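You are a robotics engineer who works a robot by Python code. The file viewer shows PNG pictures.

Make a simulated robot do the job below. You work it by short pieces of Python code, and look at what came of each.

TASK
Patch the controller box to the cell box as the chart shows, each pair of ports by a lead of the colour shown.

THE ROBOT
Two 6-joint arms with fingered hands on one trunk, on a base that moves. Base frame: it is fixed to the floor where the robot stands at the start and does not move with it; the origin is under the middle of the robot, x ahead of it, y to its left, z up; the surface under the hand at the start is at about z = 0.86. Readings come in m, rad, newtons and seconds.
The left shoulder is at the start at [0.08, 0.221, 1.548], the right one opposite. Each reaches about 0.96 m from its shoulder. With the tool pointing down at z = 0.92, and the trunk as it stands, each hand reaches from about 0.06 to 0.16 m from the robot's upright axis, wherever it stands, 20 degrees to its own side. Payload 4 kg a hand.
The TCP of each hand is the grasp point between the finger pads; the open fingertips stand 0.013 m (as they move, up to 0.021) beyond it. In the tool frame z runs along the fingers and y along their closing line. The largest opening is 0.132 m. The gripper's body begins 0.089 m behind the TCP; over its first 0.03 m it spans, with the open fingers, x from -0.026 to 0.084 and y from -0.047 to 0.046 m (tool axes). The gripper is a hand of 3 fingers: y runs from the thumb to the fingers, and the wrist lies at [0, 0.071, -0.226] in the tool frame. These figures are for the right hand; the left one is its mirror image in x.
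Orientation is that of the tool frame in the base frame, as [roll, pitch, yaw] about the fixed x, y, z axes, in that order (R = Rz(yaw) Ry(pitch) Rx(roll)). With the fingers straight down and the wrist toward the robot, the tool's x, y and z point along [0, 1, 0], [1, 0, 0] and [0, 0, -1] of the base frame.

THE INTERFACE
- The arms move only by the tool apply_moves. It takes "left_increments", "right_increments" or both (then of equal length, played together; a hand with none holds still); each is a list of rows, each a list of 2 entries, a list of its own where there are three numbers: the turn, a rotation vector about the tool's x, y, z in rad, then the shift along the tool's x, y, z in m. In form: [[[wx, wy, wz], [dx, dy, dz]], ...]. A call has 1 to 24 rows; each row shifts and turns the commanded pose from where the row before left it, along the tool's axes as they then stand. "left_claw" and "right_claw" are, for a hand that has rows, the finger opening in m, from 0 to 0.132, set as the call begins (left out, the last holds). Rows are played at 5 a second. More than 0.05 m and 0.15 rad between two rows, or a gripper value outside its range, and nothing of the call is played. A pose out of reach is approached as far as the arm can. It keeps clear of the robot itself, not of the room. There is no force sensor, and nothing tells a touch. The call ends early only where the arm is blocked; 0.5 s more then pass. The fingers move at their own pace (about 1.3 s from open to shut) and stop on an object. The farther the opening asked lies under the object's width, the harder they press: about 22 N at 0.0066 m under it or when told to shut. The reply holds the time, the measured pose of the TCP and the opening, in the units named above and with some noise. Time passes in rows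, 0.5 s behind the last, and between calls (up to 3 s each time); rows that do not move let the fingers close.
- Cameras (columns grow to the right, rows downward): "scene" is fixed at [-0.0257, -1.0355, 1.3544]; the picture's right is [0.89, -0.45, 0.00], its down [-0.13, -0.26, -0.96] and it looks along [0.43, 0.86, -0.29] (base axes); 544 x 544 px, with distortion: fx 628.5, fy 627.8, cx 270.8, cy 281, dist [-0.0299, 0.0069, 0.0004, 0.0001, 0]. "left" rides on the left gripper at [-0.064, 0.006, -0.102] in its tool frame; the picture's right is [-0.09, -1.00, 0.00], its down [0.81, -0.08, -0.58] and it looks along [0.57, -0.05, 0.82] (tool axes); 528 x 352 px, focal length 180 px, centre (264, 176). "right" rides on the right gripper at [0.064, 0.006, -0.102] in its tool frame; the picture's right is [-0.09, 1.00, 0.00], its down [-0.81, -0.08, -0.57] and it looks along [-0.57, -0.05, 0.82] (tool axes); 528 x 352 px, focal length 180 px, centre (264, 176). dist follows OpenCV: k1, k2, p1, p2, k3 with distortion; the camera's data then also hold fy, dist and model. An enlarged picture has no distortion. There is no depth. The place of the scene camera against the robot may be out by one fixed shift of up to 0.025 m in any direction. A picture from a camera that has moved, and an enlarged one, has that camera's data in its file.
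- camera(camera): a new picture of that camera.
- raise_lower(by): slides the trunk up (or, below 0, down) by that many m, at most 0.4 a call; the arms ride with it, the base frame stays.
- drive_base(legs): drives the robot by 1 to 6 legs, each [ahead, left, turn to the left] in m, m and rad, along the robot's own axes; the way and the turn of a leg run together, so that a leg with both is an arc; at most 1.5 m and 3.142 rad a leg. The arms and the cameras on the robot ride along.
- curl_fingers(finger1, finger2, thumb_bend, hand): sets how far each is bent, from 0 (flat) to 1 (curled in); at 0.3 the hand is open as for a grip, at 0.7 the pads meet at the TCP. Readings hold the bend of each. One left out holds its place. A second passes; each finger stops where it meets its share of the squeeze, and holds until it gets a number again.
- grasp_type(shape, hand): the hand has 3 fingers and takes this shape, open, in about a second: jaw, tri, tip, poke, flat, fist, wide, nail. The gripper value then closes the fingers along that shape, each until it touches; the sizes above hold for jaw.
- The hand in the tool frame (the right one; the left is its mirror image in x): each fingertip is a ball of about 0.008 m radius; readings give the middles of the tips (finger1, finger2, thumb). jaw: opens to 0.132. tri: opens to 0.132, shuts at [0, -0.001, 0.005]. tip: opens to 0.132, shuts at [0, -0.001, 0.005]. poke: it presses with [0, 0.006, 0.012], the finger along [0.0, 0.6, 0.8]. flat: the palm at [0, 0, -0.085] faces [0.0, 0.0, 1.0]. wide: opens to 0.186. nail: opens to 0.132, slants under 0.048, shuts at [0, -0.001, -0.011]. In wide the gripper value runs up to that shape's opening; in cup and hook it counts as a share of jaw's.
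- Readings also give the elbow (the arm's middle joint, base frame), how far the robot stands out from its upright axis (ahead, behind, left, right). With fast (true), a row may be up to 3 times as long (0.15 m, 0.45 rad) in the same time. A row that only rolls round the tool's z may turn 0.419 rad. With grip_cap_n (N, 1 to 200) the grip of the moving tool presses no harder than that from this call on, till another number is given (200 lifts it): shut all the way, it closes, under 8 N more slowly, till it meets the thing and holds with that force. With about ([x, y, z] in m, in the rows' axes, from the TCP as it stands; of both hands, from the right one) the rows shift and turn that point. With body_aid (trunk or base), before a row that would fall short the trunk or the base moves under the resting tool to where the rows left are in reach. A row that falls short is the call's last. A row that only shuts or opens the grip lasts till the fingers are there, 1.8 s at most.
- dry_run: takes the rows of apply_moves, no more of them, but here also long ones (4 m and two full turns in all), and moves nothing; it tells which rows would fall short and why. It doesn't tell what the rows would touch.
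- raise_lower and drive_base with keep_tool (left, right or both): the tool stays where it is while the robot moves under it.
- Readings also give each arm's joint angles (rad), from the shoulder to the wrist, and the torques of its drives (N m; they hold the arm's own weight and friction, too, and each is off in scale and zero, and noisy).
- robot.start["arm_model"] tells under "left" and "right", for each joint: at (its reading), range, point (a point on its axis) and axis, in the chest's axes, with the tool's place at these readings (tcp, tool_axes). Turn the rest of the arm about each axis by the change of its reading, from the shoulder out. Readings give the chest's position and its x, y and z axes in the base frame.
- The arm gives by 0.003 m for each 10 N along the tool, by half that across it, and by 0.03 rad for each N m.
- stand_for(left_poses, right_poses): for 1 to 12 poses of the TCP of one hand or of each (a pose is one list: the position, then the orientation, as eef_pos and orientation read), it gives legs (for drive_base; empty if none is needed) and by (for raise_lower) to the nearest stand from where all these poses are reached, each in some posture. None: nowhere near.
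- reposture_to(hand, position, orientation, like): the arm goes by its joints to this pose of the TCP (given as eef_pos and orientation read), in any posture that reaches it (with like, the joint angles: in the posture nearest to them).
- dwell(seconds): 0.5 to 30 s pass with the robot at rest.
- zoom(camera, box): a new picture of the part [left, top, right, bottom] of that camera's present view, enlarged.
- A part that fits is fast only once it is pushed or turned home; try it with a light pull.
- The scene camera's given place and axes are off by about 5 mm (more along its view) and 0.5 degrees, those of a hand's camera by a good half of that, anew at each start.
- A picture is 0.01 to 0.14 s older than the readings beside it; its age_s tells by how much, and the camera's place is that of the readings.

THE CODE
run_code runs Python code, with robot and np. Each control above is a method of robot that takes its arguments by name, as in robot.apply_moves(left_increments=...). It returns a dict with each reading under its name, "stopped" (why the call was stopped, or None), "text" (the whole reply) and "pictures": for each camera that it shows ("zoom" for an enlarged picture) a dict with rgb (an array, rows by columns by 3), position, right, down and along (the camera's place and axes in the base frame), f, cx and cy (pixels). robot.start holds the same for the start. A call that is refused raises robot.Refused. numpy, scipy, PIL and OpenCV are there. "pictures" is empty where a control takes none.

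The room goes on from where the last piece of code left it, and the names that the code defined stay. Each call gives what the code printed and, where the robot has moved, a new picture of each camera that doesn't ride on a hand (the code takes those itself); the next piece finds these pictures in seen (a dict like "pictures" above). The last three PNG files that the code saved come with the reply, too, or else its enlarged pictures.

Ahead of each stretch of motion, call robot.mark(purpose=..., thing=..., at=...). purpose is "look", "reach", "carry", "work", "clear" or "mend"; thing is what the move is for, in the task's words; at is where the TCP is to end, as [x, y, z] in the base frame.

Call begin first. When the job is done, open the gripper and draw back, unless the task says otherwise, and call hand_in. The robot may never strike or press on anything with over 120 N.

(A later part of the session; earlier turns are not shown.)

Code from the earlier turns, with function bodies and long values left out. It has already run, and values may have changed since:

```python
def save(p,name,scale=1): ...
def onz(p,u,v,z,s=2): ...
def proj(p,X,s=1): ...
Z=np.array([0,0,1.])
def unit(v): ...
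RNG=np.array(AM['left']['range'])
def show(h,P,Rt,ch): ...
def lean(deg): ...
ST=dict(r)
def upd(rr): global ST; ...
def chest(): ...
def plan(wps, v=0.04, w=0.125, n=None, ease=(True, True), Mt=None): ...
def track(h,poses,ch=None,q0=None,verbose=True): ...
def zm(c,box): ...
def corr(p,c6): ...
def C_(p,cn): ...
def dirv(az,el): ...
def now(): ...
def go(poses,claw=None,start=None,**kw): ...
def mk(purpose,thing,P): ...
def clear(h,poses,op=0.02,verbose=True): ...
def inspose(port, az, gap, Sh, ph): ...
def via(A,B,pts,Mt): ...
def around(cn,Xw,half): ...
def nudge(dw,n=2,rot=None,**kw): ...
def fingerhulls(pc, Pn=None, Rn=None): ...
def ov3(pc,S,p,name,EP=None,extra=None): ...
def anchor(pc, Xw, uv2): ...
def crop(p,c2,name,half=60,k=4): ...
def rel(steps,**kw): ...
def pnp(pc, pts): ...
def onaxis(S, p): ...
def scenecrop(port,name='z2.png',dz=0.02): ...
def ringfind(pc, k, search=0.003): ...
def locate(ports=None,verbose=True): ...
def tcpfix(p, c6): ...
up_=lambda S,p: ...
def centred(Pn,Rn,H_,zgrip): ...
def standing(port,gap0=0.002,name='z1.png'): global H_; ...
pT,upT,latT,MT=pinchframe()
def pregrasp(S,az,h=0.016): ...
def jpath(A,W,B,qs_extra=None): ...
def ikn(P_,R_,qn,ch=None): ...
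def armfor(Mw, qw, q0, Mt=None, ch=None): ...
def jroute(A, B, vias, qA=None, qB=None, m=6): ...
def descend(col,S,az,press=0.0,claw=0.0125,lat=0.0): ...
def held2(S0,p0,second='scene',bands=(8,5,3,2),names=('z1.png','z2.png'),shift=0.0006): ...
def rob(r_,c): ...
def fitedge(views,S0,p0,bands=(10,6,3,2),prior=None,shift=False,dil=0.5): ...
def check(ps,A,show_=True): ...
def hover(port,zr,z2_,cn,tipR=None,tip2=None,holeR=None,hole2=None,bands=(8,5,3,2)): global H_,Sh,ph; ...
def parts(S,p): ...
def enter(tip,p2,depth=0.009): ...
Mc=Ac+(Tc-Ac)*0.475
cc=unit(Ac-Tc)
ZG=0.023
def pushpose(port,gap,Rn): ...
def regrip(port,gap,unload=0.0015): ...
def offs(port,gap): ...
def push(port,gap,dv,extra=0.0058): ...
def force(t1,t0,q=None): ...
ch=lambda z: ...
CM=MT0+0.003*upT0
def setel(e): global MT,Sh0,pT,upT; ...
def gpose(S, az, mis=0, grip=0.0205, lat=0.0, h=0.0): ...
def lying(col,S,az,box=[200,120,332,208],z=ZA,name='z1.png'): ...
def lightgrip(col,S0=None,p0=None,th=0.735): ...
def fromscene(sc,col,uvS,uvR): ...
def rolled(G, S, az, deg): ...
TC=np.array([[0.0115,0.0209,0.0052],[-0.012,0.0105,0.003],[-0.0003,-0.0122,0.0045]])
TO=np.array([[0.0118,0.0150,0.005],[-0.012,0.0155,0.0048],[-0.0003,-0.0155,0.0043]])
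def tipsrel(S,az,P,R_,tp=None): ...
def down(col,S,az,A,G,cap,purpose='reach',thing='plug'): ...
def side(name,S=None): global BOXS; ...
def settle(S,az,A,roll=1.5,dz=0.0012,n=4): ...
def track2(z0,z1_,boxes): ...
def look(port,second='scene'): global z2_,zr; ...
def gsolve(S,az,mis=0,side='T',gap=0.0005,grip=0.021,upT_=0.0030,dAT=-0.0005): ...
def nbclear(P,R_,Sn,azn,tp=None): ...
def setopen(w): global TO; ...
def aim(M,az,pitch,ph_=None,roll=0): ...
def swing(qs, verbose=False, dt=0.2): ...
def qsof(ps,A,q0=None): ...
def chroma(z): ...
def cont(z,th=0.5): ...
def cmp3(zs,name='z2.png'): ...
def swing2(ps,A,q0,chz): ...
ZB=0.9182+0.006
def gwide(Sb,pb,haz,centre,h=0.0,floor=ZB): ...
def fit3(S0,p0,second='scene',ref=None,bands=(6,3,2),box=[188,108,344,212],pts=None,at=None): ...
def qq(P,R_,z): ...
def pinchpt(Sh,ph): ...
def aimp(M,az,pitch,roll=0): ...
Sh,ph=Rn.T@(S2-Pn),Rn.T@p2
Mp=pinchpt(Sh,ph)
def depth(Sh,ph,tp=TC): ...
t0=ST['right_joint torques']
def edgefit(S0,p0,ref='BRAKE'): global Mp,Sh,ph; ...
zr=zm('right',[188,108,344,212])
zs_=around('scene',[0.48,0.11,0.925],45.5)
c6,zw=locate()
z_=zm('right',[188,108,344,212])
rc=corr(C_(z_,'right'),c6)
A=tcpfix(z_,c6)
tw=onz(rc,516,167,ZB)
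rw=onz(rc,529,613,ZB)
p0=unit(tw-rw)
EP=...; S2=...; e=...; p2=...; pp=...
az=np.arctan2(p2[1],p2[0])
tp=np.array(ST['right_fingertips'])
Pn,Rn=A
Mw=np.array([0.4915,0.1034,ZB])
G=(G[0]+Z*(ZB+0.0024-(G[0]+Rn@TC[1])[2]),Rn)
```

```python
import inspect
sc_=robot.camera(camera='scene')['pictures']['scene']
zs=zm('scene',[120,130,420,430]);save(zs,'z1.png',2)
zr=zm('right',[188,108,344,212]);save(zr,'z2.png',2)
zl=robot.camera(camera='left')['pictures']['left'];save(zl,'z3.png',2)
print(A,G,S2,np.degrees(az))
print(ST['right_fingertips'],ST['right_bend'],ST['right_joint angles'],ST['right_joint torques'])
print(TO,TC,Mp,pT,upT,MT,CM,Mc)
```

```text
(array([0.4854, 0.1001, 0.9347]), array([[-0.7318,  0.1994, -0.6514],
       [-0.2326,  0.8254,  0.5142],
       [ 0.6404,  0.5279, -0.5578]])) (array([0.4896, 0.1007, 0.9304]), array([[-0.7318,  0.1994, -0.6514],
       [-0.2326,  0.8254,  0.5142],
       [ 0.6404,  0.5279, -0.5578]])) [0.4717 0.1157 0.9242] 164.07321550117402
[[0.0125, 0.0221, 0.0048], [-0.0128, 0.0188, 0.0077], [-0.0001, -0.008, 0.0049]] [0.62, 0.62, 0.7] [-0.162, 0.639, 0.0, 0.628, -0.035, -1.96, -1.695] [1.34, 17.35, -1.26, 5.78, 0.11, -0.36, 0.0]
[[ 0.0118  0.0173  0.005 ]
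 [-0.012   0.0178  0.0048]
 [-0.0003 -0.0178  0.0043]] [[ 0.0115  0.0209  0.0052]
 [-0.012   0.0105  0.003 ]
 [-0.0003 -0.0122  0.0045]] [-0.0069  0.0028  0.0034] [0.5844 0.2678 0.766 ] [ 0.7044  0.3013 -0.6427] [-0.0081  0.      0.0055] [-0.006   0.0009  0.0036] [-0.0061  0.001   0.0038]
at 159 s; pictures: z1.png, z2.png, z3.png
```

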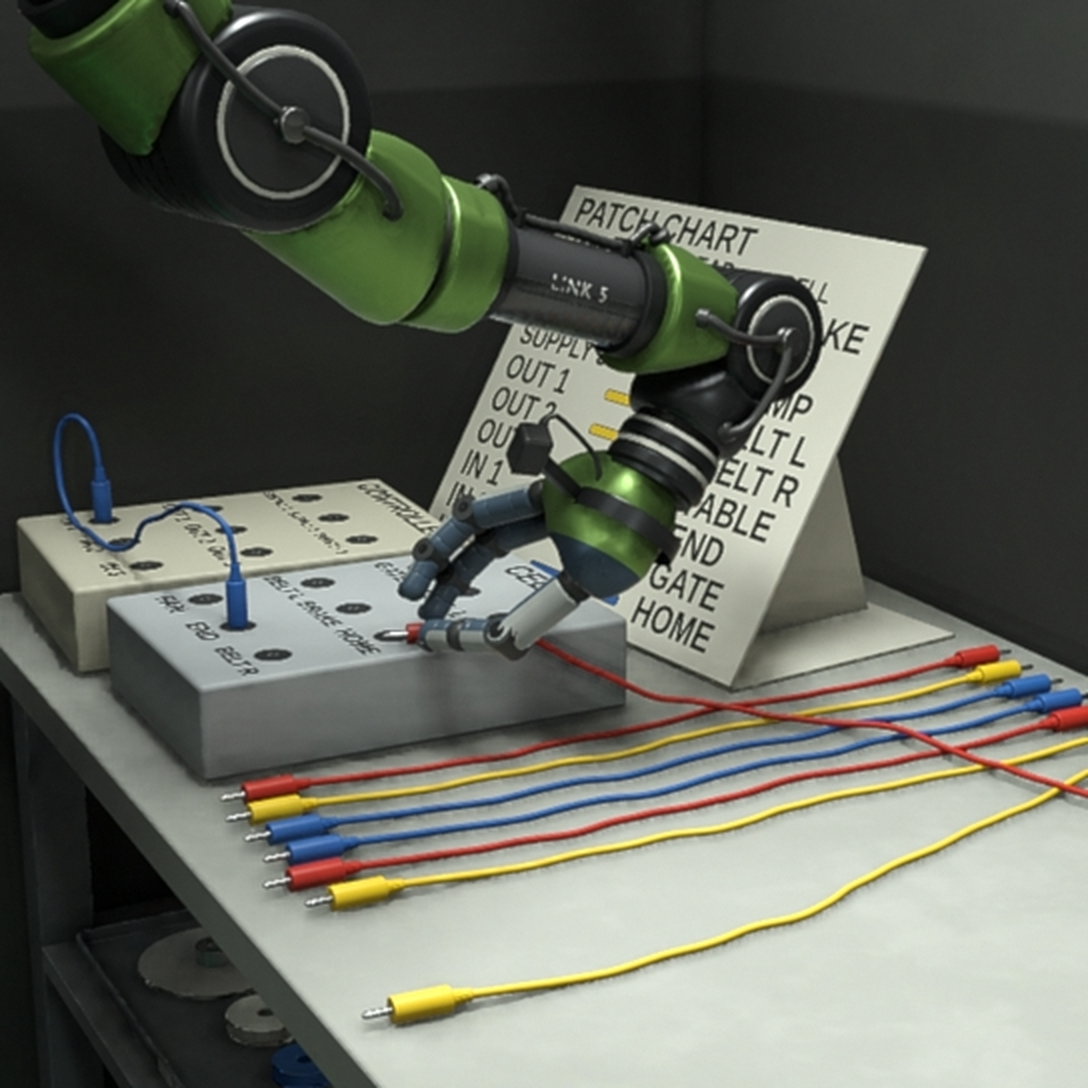

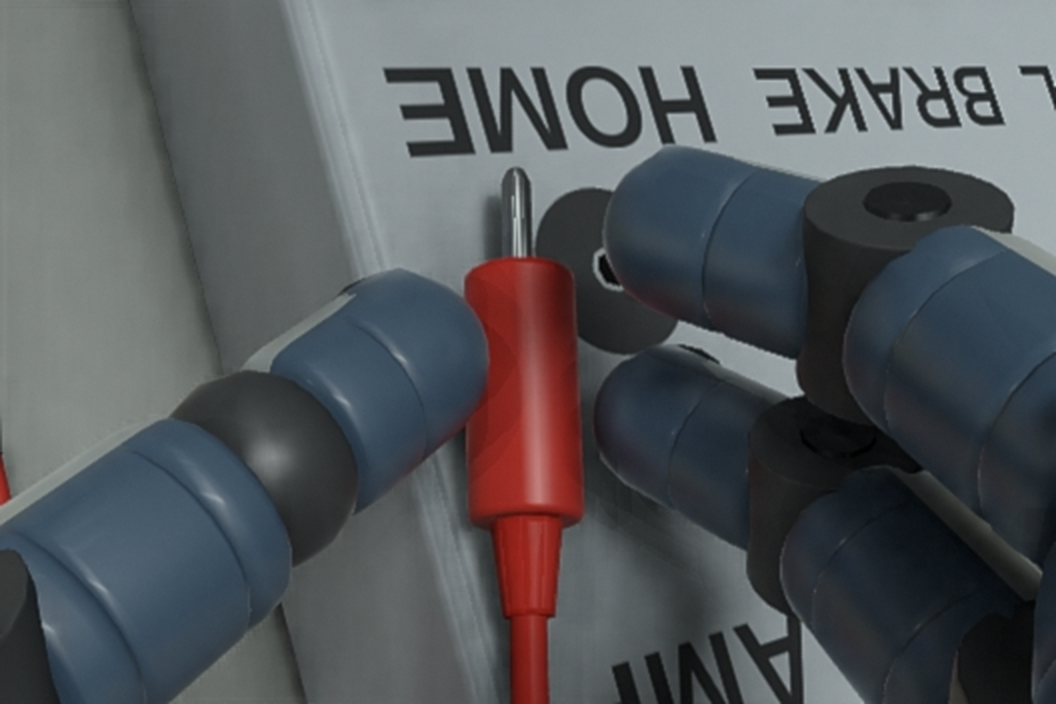

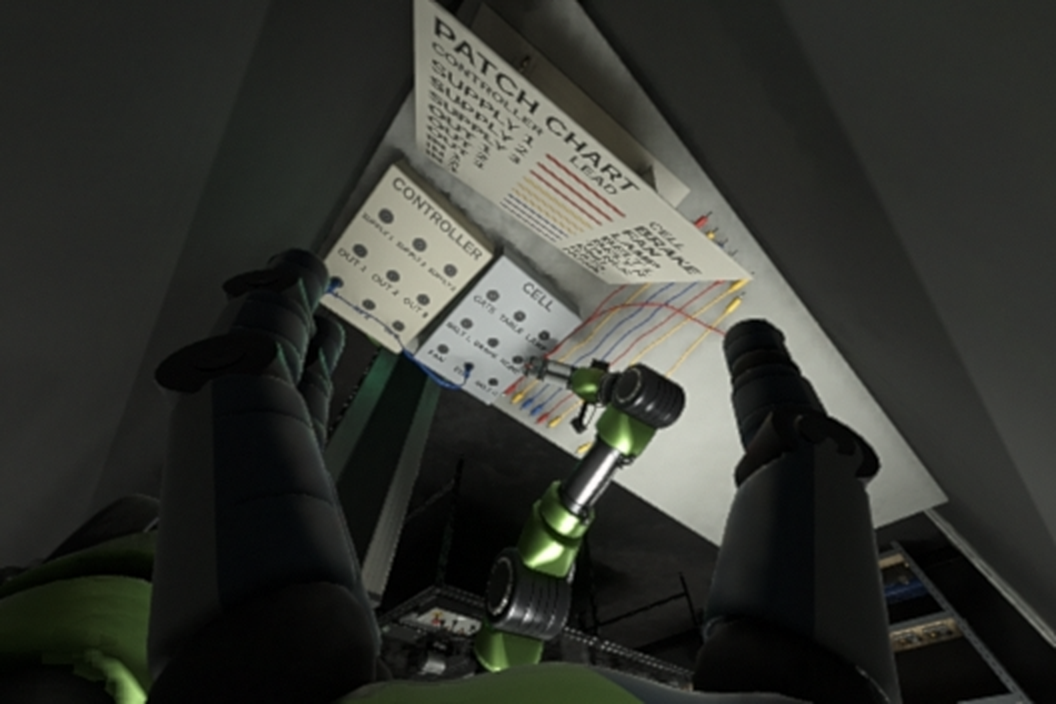

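```python
A=now();G2=(G[0]+[0,-0.0008,0],G[1])
print((G2[0]-A[0])*1e3)
mk('mend','red lead near plug',G2[0]);t0=ST['right_joint torques']
up1=(A[0]+[0.001,0,0.001],A[1]);mid=((A[0]+G2[0])/2+[0.001,0,0.0015],A[1])
go([up1,(A[0]+[0.002,0,0.001],A[1]),mid,G2],start=A,claw=0.018,grip_cap_n=14)
print(ST['right_fingertips'],ST['right_bend'],force(ST['right_joint torques'],t0))
S3,az3,A3,e,n=lying('red',S2,az,box=[188,108,344,212],z=ZB);print(S3,np.degrees(az3),e,n,tipsrel(S3,az3,*A3,tp=ST['right_fingertips']))
print(A3[0]+np.array(ST['right_fingertips'])@A3[1].T)
z2_=around('scene',S3,45.5);c=proj(C_(z2_,'scene'),S3+[0.02,0,0],2);crop(z2_,c,'z2.png',240,2)
```

```text
[ 4.759   0.2565 -5.0427]
t 160.8 err [ 1.4887 -1.2429  1.3838] mm [0.0042 0.0013 0.0012] w 0.0178 cz 1.5196
[[0.0118, 0.0178, 0.0057], [-0.0122, 0.0173, 0.005], [-0.0002, -0.0181, 0.004]] [0.64, 0.64, 0.64] [ 0.7426 -0.6671  1.0024]
[0.4695 0.1124 0.9242] 167.51495844865926 0.3375988744710128 81 [[ 10.9  -4.2  19.9]
 [ 27.4 -12.9   4.7]
 [ 19.6  22.2  -5.9]]
[[0.4811 0.1142 0.9441]
 [0.499  0.1191 0.9289]
 [0.4838 0.0866 0.9183]]
at 161 s; pictures: scene, z1.png, z2.png
```

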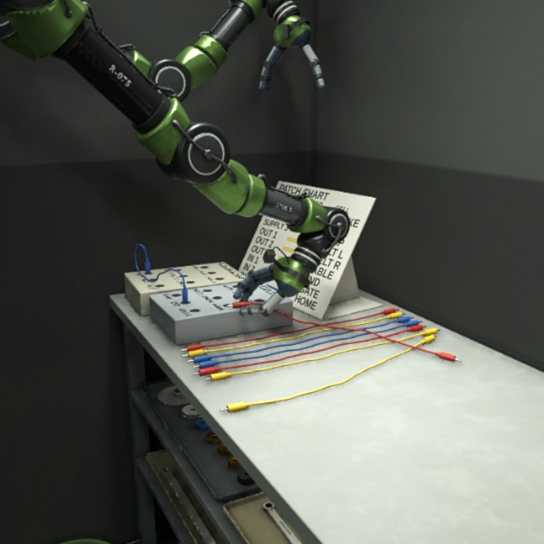

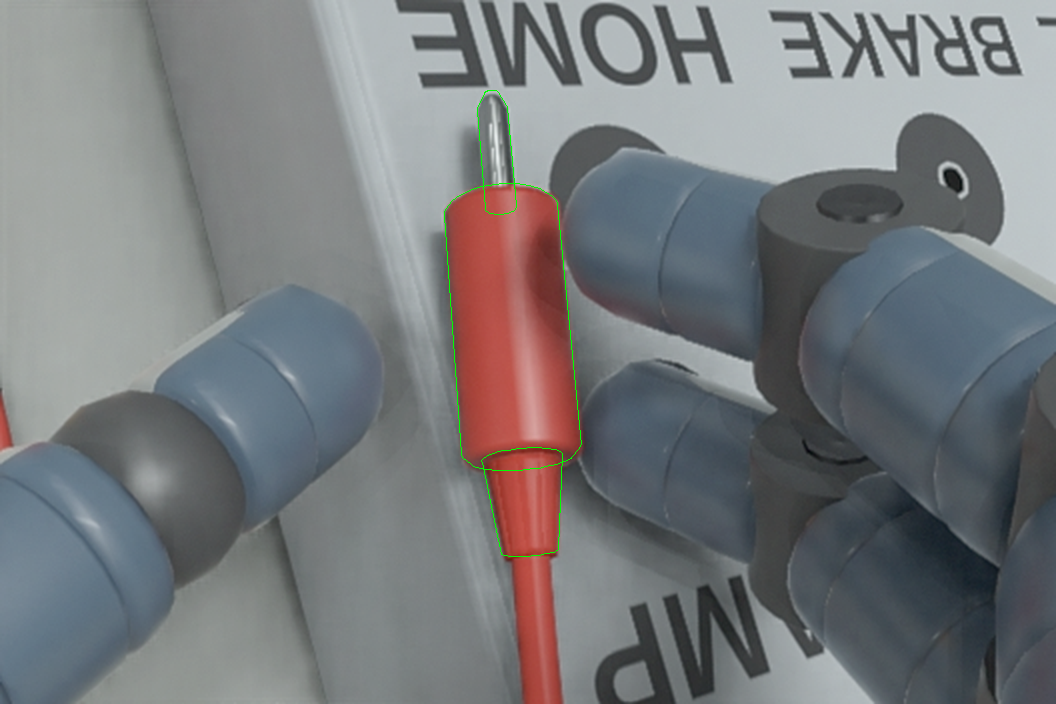

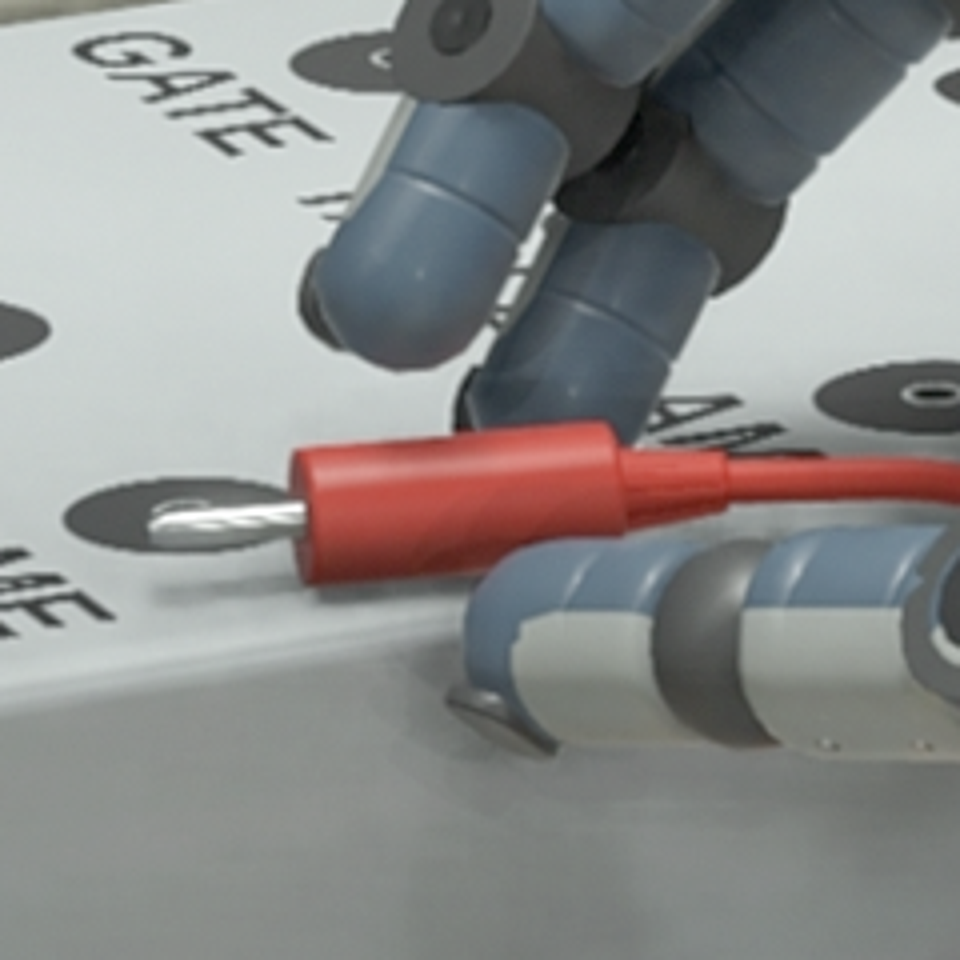

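```python
nudge([-0.0036,0.0009,-0.0010],n=2)
r=upd(robot.curl_fingers(finger1=0.625,finger2=0.77,thumb_bend=0.72,hand='right'));print(r['time'],r['right_fingertips'],r['right_bend'],r['right_joint torques'])
Pn,Rn=now();tp=np.array(r['right_fingertips']);print(Pn+tp@Rn.T)
zr=zm('right',[188,108,344,212]);save(zr,'z1.png',2)
z2_=around('scene',S3,45.5);c=proj(C_(z2_,'scene'),S3+[0.02,0,0],2);crop(z2_,c,'z2.png',240,2)
```

```text
t 161.6 None moved [-2.1882  0.0976  1.5134] [[0.0118, 0.0178, 0.0057], [-0.0122, 0.0173, 0.005], [-0.0002, -0.0181, 0.004]] [0.64, 0.64, 0.64] [0.97, 17.71, -1.31, 6.14, 0.2, -0.57, 0.02]
162.9 [[0.0115, 0.0211, 0.0063], [-0.0118, 0.0149, 0.0041], [0.0005, -0.0073, 0.0038]] [0.62, 0.67, 0.72] [0.04, 17.67, -1.08, 5.92, 0.77, -0.3, 0.11]
[[0.4791 0.1163 0.9444]
 [0.4964 0.1155 0.9274]
 [0.4832 0.0942 0.9237]]
at 163 s; pictures: scene, z1.png, z2.png
```

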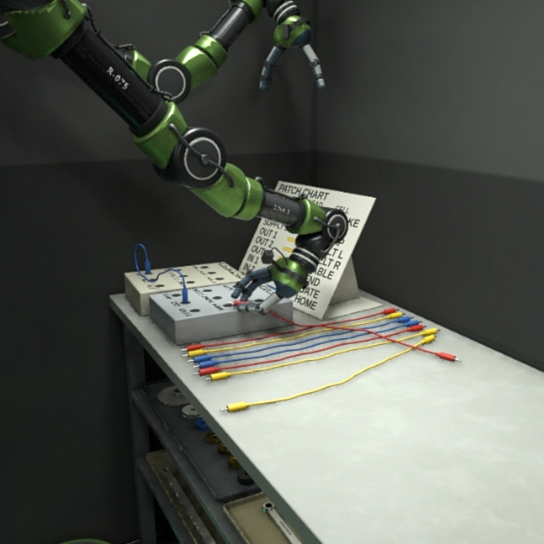

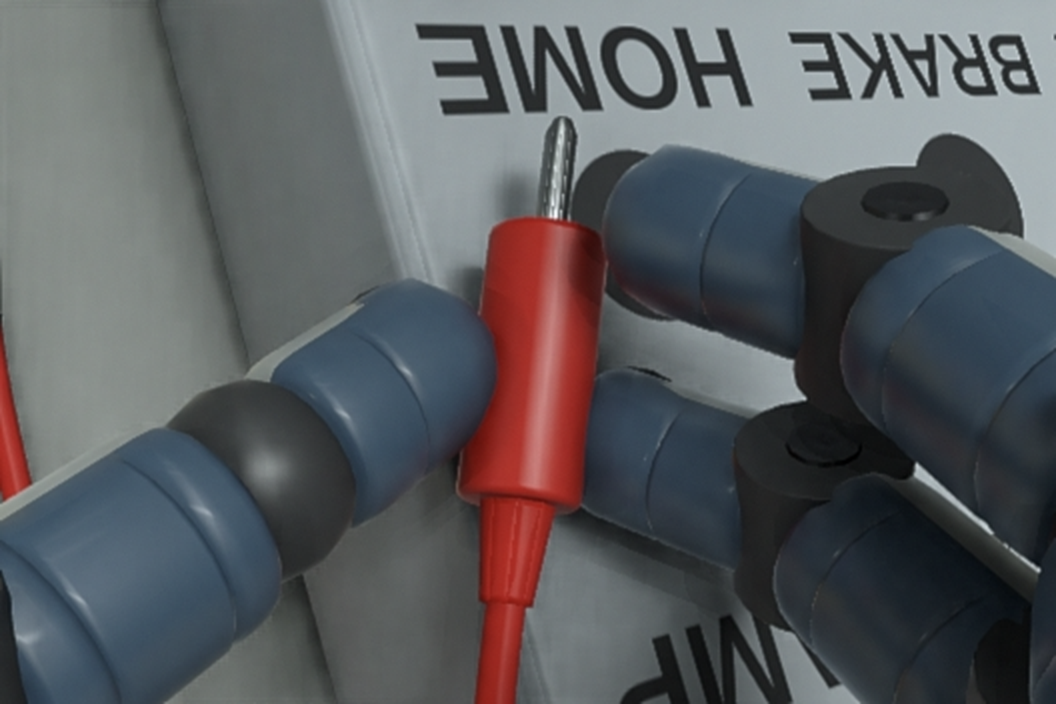

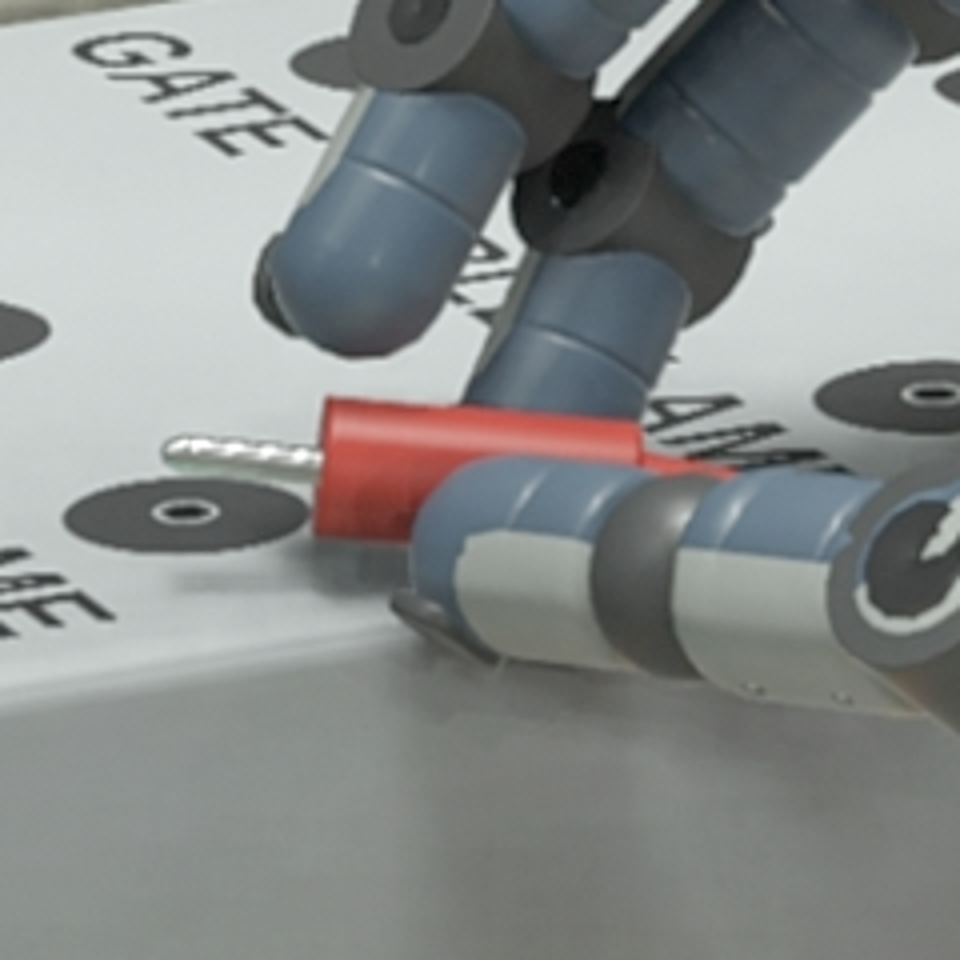

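```python
tp=np.array(ST['right_fingertips'])
S4,p4,A4=edgefit(np.array([0.4705,0.1150,0.9255]),dirv(np.radians(156),np.radians(3)))
print(depth(Sh,ph,tp),Sh,ph)
perp=lambda v:np.linalg.norm(np.cross(v-Sh,ph))*1e3
print([perp(t) for t in tp],[(Sh-t)@ph*1e3 for t in tp])
```

```text
[0.4732 0.1116 0.9284] az 156.5 tilt 3.4 fit 0.46 tips [[0.4961 0.1109 0.9247]
 [0.482  0.0903 0.9193]] d,grip,angle (-4.246683902764425, 19.317237122503744, 39.93690701419441)
(-2.5758962861247627, 18.031793057112818, 39.93690701419441) [0.007  0.0084 0.0162] [0.6172 0.1771 0.7668]
[np.float64(16.531590324369194), np.float64(12.412824253771188), np.float64(13.261922971521086)] [np.float64(2.5805945750404216), np.float64(19.74708976182635), np.float64(16.31649635239929)]
at 163 s; pictures: z1.png, z2.png
```

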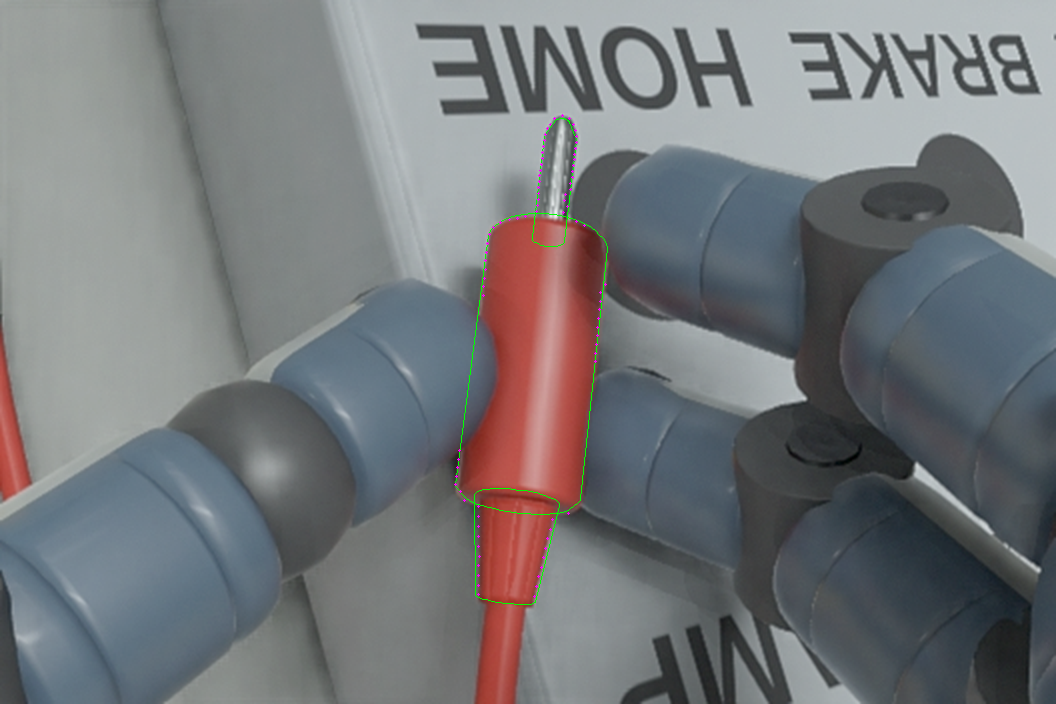

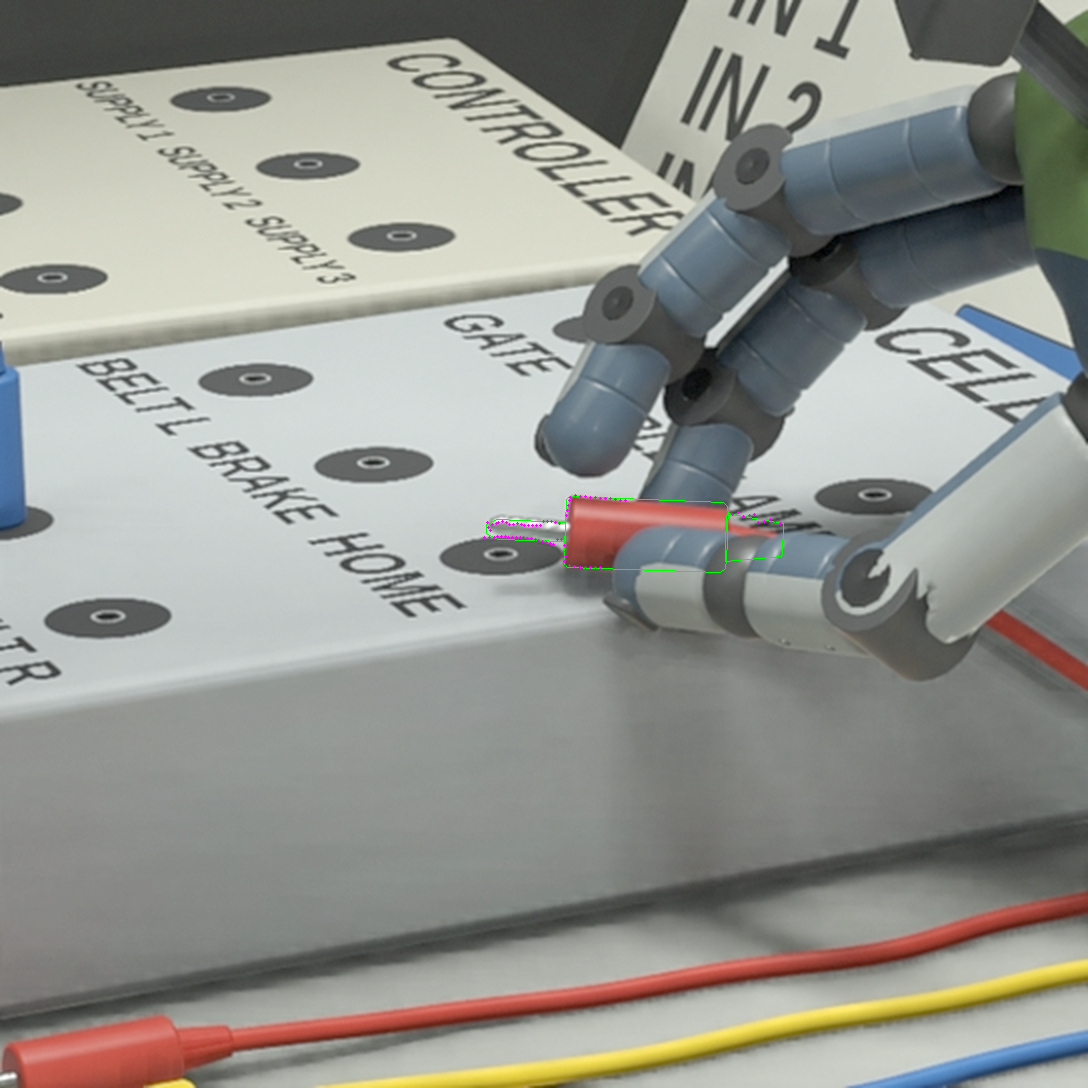

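```python
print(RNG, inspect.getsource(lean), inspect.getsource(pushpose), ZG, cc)
Mp=Sh+ph*((((tp[1]+tp[2])/2)-Sh)@ph);print(Mp)
A=now()
for azl in (180,-165,-150):
    B=inspose('LAMP',azl,0.013,Sh,ph)
    for z in (1.45,1.52,1.56,1.58): print(azl,z,show('right',*B,ch(z)))
print(robot.start['text'][:1500])
```

```text
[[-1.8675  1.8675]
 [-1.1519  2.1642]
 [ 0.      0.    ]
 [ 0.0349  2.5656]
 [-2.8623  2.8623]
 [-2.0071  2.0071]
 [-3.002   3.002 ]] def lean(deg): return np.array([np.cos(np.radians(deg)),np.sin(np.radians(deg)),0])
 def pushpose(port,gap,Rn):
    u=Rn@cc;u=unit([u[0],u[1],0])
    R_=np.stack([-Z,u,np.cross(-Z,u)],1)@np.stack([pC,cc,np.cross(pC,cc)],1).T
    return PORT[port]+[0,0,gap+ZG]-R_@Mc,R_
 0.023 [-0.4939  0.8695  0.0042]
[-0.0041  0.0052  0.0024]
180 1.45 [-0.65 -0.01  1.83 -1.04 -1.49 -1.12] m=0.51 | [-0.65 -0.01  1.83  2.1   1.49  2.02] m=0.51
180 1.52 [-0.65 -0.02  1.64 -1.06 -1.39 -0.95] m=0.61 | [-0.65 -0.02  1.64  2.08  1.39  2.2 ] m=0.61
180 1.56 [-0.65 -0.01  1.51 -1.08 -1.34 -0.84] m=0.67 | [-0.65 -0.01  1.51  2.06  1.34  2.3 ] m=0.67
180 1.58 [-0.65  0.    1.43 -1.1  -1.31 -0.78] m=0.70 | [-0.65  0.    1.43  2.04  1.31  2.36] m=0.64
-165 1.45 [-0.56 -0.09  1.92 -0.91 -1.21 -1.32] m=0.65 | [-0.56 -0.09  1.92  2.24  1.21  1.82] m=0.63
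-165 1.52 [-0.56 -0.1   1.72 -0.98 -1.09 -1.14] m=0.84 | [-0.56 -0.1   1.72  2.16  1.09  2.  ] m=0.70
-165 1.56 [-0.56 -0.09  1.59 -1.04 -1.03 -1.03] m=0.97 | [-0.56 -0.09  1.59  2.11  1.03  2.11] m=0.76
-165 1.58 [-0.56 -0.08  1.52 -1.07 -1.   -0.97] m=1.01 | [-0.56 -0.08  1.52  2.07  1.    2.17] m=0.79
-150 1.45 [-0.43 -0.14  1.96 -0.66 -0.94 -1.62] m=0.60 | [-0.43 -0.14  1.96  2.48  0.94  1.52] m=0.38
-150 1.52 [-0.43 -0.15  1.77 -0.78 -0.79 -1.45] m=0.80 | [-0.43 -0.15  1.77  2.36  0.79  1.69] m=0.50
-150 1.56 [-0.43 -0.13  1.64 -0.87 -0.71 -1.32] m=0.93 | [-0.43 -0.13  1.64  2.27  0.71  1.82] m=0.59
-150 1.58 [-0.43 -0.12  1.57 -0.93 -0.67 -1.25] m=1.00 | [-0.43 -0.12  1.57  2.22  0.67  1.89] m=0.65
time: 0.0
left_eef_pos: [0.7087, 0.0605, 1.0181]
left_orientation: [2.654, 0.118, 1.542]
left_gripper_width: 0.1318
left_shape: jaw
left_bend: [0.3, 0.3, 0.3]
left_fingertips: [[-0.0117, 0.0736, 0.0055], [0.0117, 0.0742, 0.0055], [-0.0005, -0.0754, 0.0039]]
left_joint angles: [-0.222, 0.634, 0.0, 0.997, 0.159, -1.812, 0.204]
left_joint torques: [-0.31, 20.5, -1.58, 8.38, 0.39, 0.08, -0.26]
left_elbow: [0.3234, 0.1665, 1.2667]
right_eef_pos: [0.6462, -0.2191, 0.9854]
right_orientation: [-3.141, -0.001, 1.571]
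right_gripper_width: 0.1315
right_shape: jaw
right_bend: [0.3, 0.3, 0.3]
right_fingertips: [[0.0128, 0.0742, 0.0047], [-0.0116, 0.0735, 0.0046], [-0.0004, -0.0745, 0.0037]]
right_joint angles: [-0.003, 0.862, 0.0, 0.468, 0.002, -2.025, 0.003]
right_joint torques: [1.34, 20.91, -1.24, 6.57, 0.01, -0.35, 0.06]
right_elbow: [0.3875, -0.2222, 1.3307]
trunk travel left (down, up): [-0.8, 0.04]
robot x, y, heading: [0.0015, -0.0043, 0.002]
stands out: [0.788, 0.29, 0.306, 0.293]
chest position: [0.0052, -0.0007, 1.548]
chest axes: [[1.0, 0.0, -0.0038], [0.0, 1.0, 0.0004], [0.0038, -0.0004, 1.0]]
at 163 s; pictures: 736_zoom.png
```

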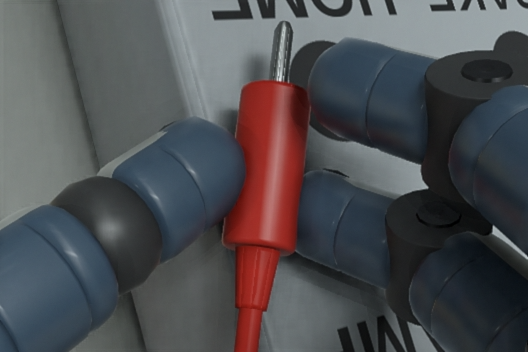

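```python
import itertools
def trk(ps,z,q0):
    res=track('right',ps,ch=ch(z),q0=q0,verbose=False)
    if any(x is None for x in res): return -9,9,res
    return min(x[1] for x in res),max(x[2] for x in res),res
q0=np.array(ST['right_joint angles']);best=[]
for dz in (0.03,0.045,0.06):
  z=1.5196+dz;A1=(A[0]+[0,0,dz],A[1])
  for azl in (170,180,-165):
    B=inspose('LAMP',azl,0.014,Sh,ph)
    for vx,vy,vz,vt in itertools.product((0.52,0.55,0.58),(0.10,0.13,0.16),(0.965,0.98),(0.3,0.5)):
        ps=plan(via(A1,B,[((vx,vy,vz),vt)],Mp),v=0.02,w=0.11,Mt=Mp)
        m,st,res=trk(ps,z,q0)
        if m>0: best.append((round(m,3),round(st,2),dz,azl,vx,vy,vz,vt,len(ps)))
best.sort(reverse=True);print(len(best));print(*best[:25],sep='\n')
for dz in (0.03,0.045,0.06):
  z=1.5196+dz;A1=(A[0]+[0,0,dz],A[1])
  for azl in (170,180,-165):
    B=inspose('LAMP',azl,0.014,Sh,ph);ps=plan([A1,B],v=0.02,w=0.11,Mt=Mp);print(dz,azl,trk(ps,z,q0)[:2])
```

```text
309
(np.float64(0.198), np.float64(0.21), 0.045, -165, 0.58, 0.13, 0.965, 0.3, 18)
(np.float64(0.197), np.float64(0.2), 0.06, -165, 0.58, 0.13, 0.98, 0.3, 18)
(np.float64(0.196), np.float64(0.21), 0.045, 180, 0.58, 0.13, 0.965, 0.3, 18)
(np.float64(0.195), np.float64(0.21), 0.045, 170, 0.58, 0.13, 0.965, 0.3, 18)
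(np.float64(0.195), np.float64(0.2), 0.06, 180, 0.58, 0.13, 0.98, 0.3, 18)
(np.float64(0.194), np.float64(0.19), 0.045, -165, 0.58, 0.1, 0.965, 0.3, 18)
(np.float64(0.193), np.float64(0.2), 0.06, 170, 0.58, 0.13, 0.98, 0.3, 18)
(np.float64(0.193), np.float64(0.19), 0.06, -165, 0.58, 0.1, 0.98, 0.3, 18)
(np.float64(0.191), np.float64(0.2), 0.03, -165, 0.58, 0.16, 0.965, 0.3, 19)
(np.float64(0.191), np.float64(0.19), 0.045, 180, 0.58, 0.1, 0.965, 0.3, 18)
(np.float64(0.19), np.float64(0.19), 0.06, 180, 0.58, 0.1, 0.98, 0.3, 18)
(np.float64(0.19), np.float64(0.19), 0.045, 170, 0.58, 0.1, 0.965, 0.3, 18)
(np.float64(0.19), np.float64(0.19), 0.045, -165, 0.58, 0.16, 0.98, 0.3, 19)
(np.float64(0.189), np.float64(0.19), 0.03, 180, 0.58, 0.16, 0.965, 0.3, 19)
(np.float64(0.189), np.float64(0.18), 0.06, 170, 0.58, 0.1, 0.98, 0.3, 18)
(np.float64(0.188), np.float64(0.19), 0.03, 170, 0.58, 0.16, 0.965, 0.3, 19)
(np.float64(0.188), np.float64(0.17), 0.06, -165, 0.55, 0.16, 0.965, 0.3, 18)
(np.float64(0.188), np.float64(0.13), 0.06, -165, 0.58, 0.16, 0.965, 0.5, 18)
(np.float64(0.187), np.float64(0.19), 0.045, 180, 0.58, 0.16, 0.98, 0.3, 19)
(np.float64(0.187), np.float64(0.19), 0.03, -165, 0.58, 0.13, 0.965, 0.3, 18)
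(np.float64(0.186), np.float64(0.19), 0.045, 170, 0.58, 0.16, 0.98, 0.3, 19)
(np.float64(0.186), np.float64(0.19), 0.045, -165, 0.58, 0.13, 0.98, 0.3, 18)
(np.float64(0.186), np.float64(0.16), 0.06, -165, 0.55, 0.13, 0.965, 0.3, 18)
(np.float64(0.185), np.float64(0.19), 0.03, 180, 0.58, 0.13, 0.965, 0.3, 18)
(np.float64(0.185), np.float64(0.17), 0.06, 180, 0.55, 0.16, 0.965, 0.3, 18)
0.03 170 (np.float64(0.06518654456325379), np.float64(0.19318042321149576))
0.03 180 (np.float64(0.07655133374832546), np.float64(0.19397774573301385))
0.03 -165 (np.float64(0.09262029457724275), np.float64(0.18633278637394746))
0.045 170 (np.float64(0.07272219668288171), np.float64(0.18978969115476807))
0.045 180 (np.float64(0.08407462374670849), np.float64(0.19059649823029368))
0.045 -165 (np.float64(0.09982204825461038), np.float64(0.18304184498728082))
0.06 170 (np.float64(0.08033464956807679), np.float64(0.1863362870376506))
0.06 180 (np.float64(0.09167392487758574), np.float64(0.18715300403265123))
0.06 -165 (np.float64(0.10709696161720306), np.float64(0.1796907469267508))
at 163 s; pictures: none, as the robot has not moved
```

```python
dz=0.035;A1=(A[0]+[0,0,dz],A[1]);B=inspose('LAMP',-170,0.014,Sh,ph)
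ps=plan([A1,B],v=0.02,w=0.11,Mt=Mp);m,st,res=trk(ps,1.5196+dz,q0);print(m,st,len(ps))
print([round((p+R_@(Sh+ph*0.0141))[2]-0.9182,3) for p,R_ in ps]);clear('right',ps)
print(np.round(swing([q0]+[x[0] for x in res])[-1],3))
mk('carry','red lead near plug to LAMP',B[0])
r=upd(robot.raise_lower(by=dz));print(r['time'],r['stopped'],r['chest position'],r['right_fingertips'],r['right_bend'])
Sh1,ph1=held2(Sh,ph);print(depth(Sh1,ph1,np.array(ST['right_fingertips'])))
```

```text
0.0905324107104648 0.19288312431270627 17
[np.float64(0.046), np.float64(0.043), np.float64(0.04), np.float64(0.037), np.float64(0.033), np.float64(0.03), np.float64(0.028), np.float64(0.025), np.float64(0.022), np.float64(0.02), np.float64(0.018), np.float64(0.017), np.float64(0.016), np.float64(0.015), np.float64(0.014), np.float64(0.014), np.float64(0.014)]
right clear {'table': (0.082, 16, 0), 'back': (0.206, 0, 10), 'left': (0.311, 16, 10), 'cell': (0.022, 16, 0), 'ctrl': (0.146, 16, 1), 'chart': (0.116, 0, 10)}
[ 0.062 -0.232 -0.132]
164.2 None [0.007, 0.1705, 1.5535] [[0.0115, 0.0211, 0.0063], [-0.0125, 0.0156, 0.0047], [-0.0004, -0.0051, 0.0017]] [0.62, 0.65, 0.73]
S [0.0078 0.0086 0.0168] p [0.6113 0.1882 0.7687] tilt to tool z 39.8 fit 0.49 [ 0.0008 -0.0013 -0.1188  1.9716  1.7407 -0.166 ] [[15, 9, 29], [30, 0, 42]]
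(-2.2052750765437747, 19.818253825213844, 39.76383261308918)
at 164 s; pictures: scene, z1.png, z2.png
```

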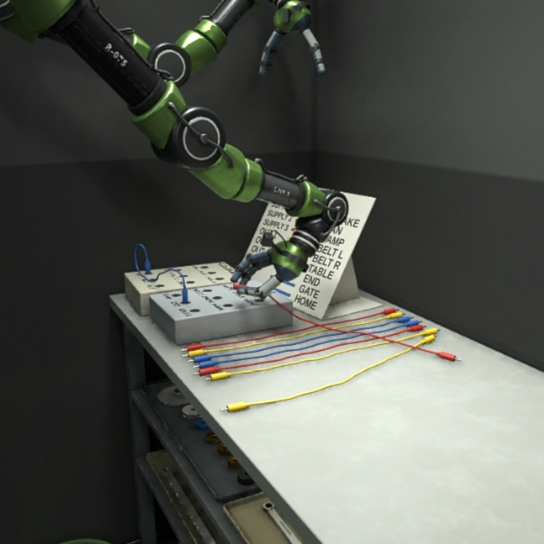

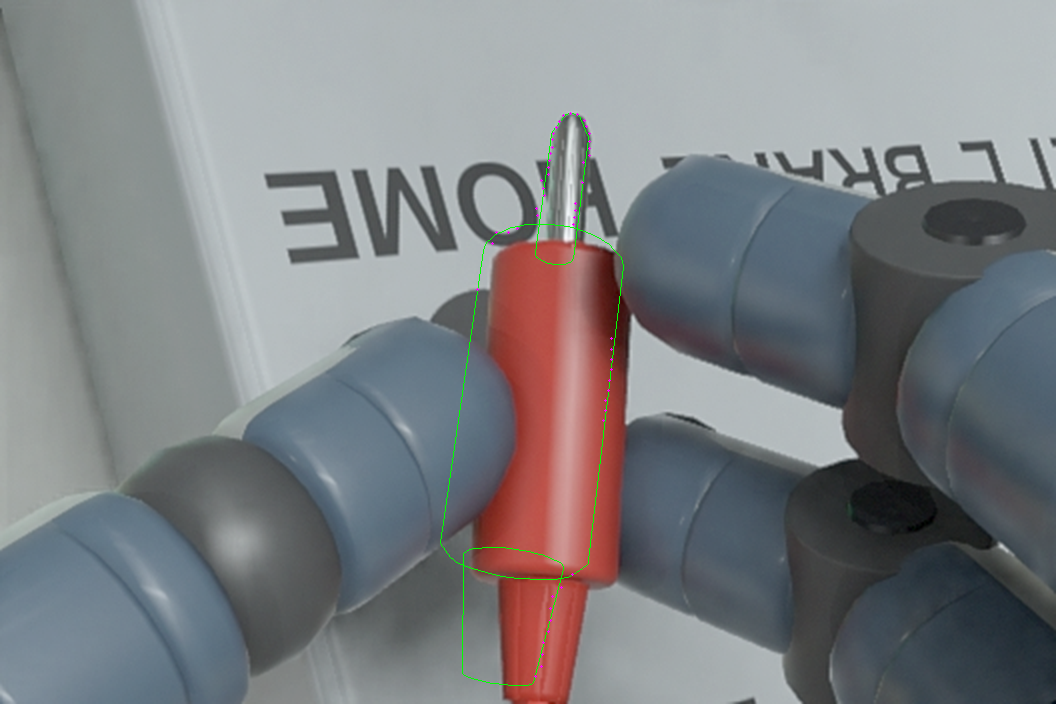

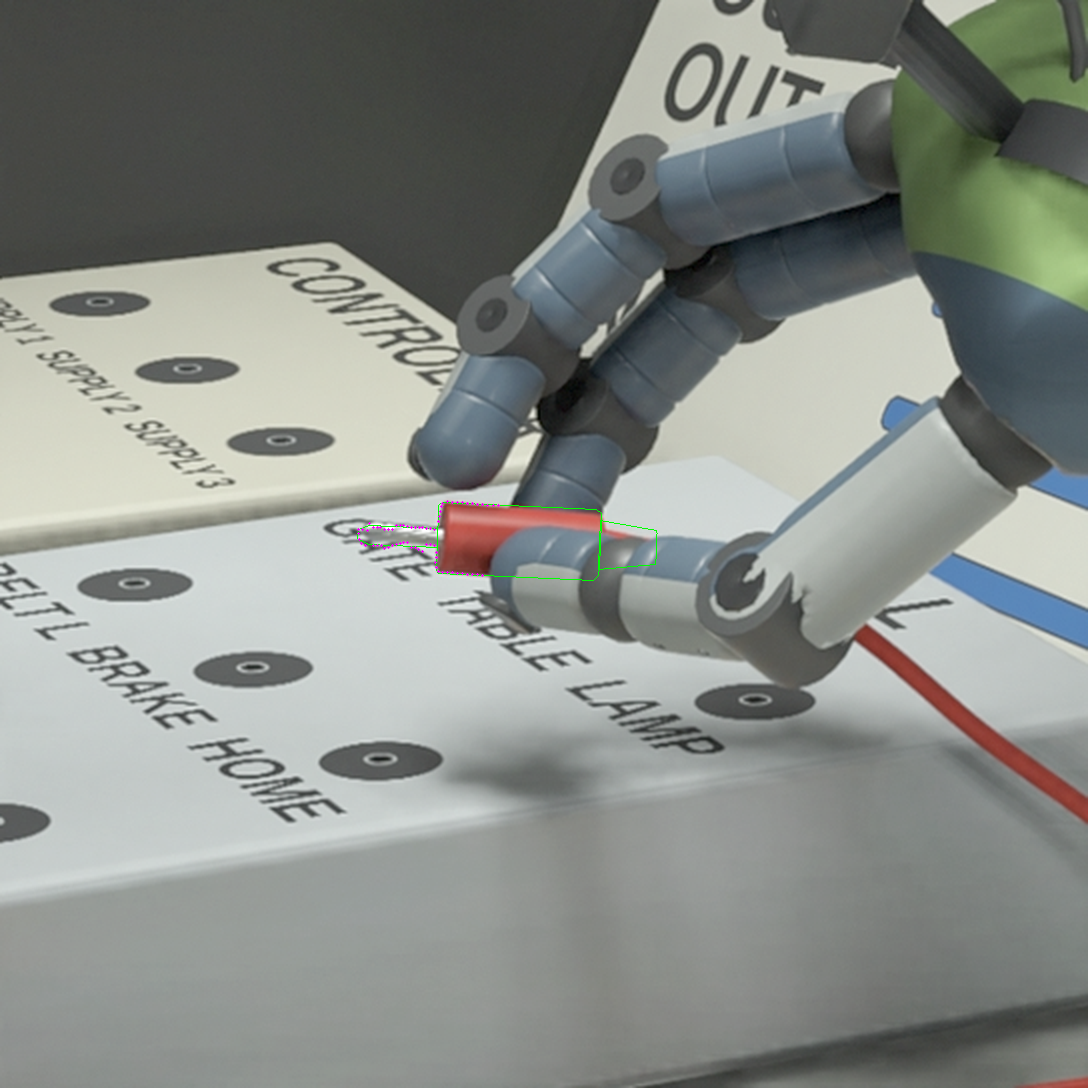

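```python
p1=unit(ph+[0,-0.08,0]);Sh1,ph1=held2(Sh+[0,0.001,-0.0005],p1,bands=(14,10,6,3,2));tp=np.array(ST['right_fingertips']);print(depth(Sh1,ph1,tp))
perp=lambda v,S,p:np.linalg.norm(np.cross(v-S,p))*1e3
print([round(perp(t,Sh1,ph1),1) for t in tp],[round((Sh1-t)@ph1*1e3,1) for t in tp])
```

```text
S [0.0074 0.0094 0.0174] p [0.6378 0.1286 0.7594] tilt to tool z 40.6 fit 0.42 [ 0.001  -0.0021 -0.0502  3.7679  2.1529 -0.1487] [[27, 18, 33], [29, 0, 39]]
(-2.002067401319283, 20.161958792904162, 40.58980222100458)
[np.float64(16.1), np.float64(11.4), np.float64(12.9)] [np.float64(4.3), np.float64(21.6), np.float64(18.8)]
at 165 s; pictures: z1.png, z2.png
```

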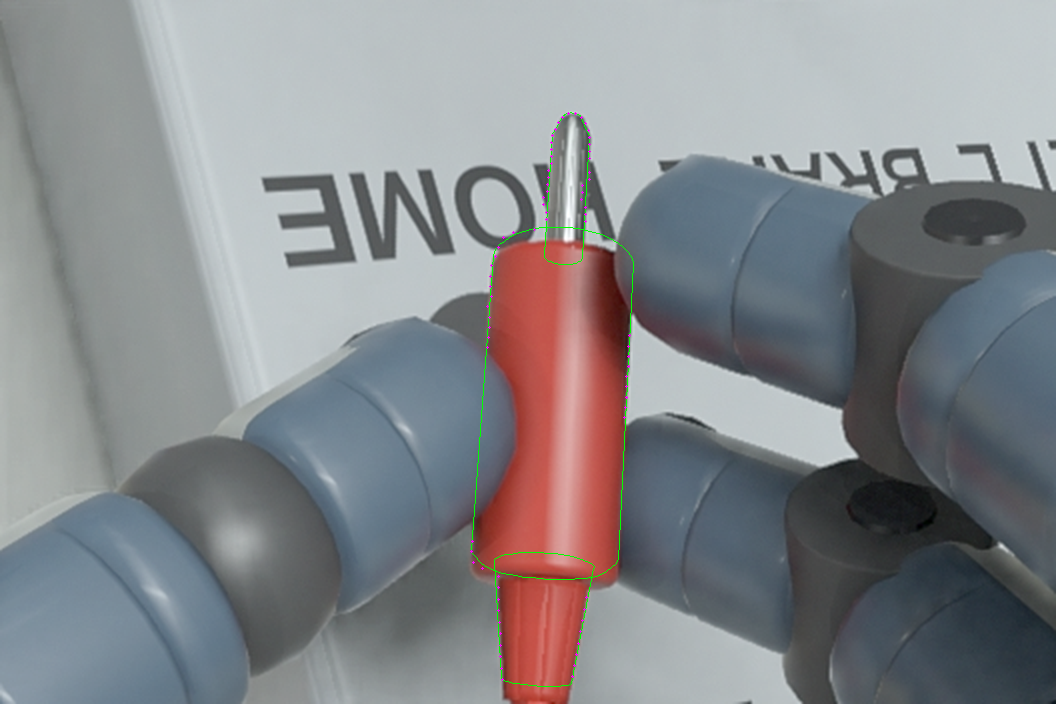

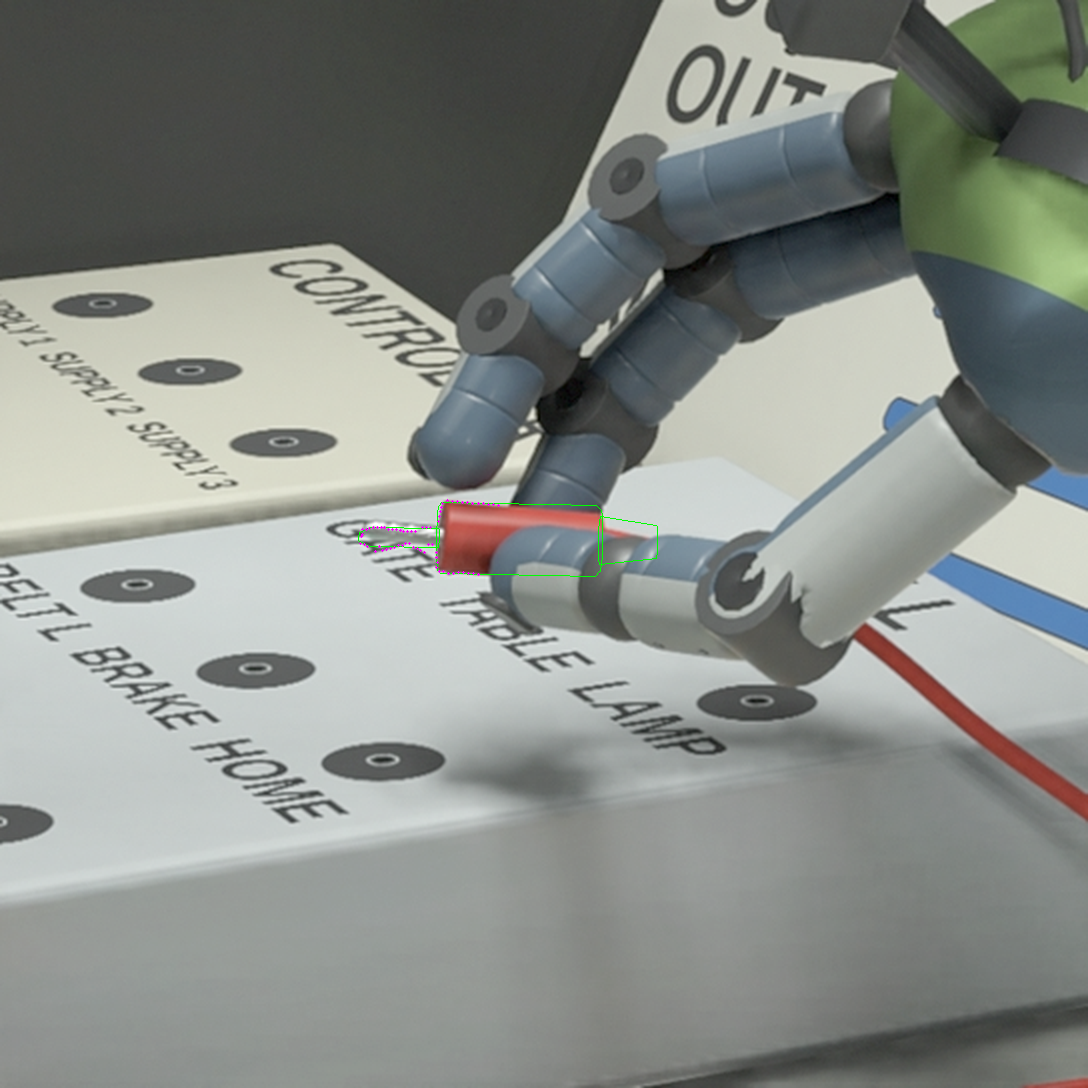

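```python
Sh,ph=Sh1-ph1*0.0008,ph1;Mp=Sh+ph*((((tp[1]+tp[2])/2)-Sh)@ph)
A=now();B=inspose('LAMP',-170,0.014,Sh,ph);ps=plan([A,B],v=0.02,w=0.095,Mt=Mp)
if check(ps,A):
    print(np.round(swing(qsof(ps,A))[-1],3))
    go(ps,start=A);print(ST['right_fingertips'],ST['right_bend'],ST['right_joint angles']);look('LAMP')
```

```text
right 20 rows; far: [] min margin 0.07 max step 0.15 end q [-0.57 -0.09  0.    1.63 -1.01 -1.11 -0.98]
right clear {'table': (0.083, 19, 0), 'back': (0.205, 0, 10), 'left': (0.321, 19, 10), 'cell': (0.023, 19, 0), 'ctrl': (0.149, 19, 1), 'chart': (0.115, 0, 10)}
every row is in reach
[ 0.046 -0.196 -0.113]
t 170.4 err [-0.8346 -0.4657  0.7347] mm [0.0041 0.0011 0.003 ] w 0.013 cz 1.5535
[[0.0115, 0.0211, 0.0063], [-0.0125, 0.0156, 0.0047], [-0.0001, -0.0042, 0.0019]] [0.62, 0.65, 0.73] [-0.581, -0.098, 0.0, 1.642, -0.997, -1.119, -0.988]
crop origin (384, 410)
at 170 s; pictures: scene, z1.png, z2.png
```

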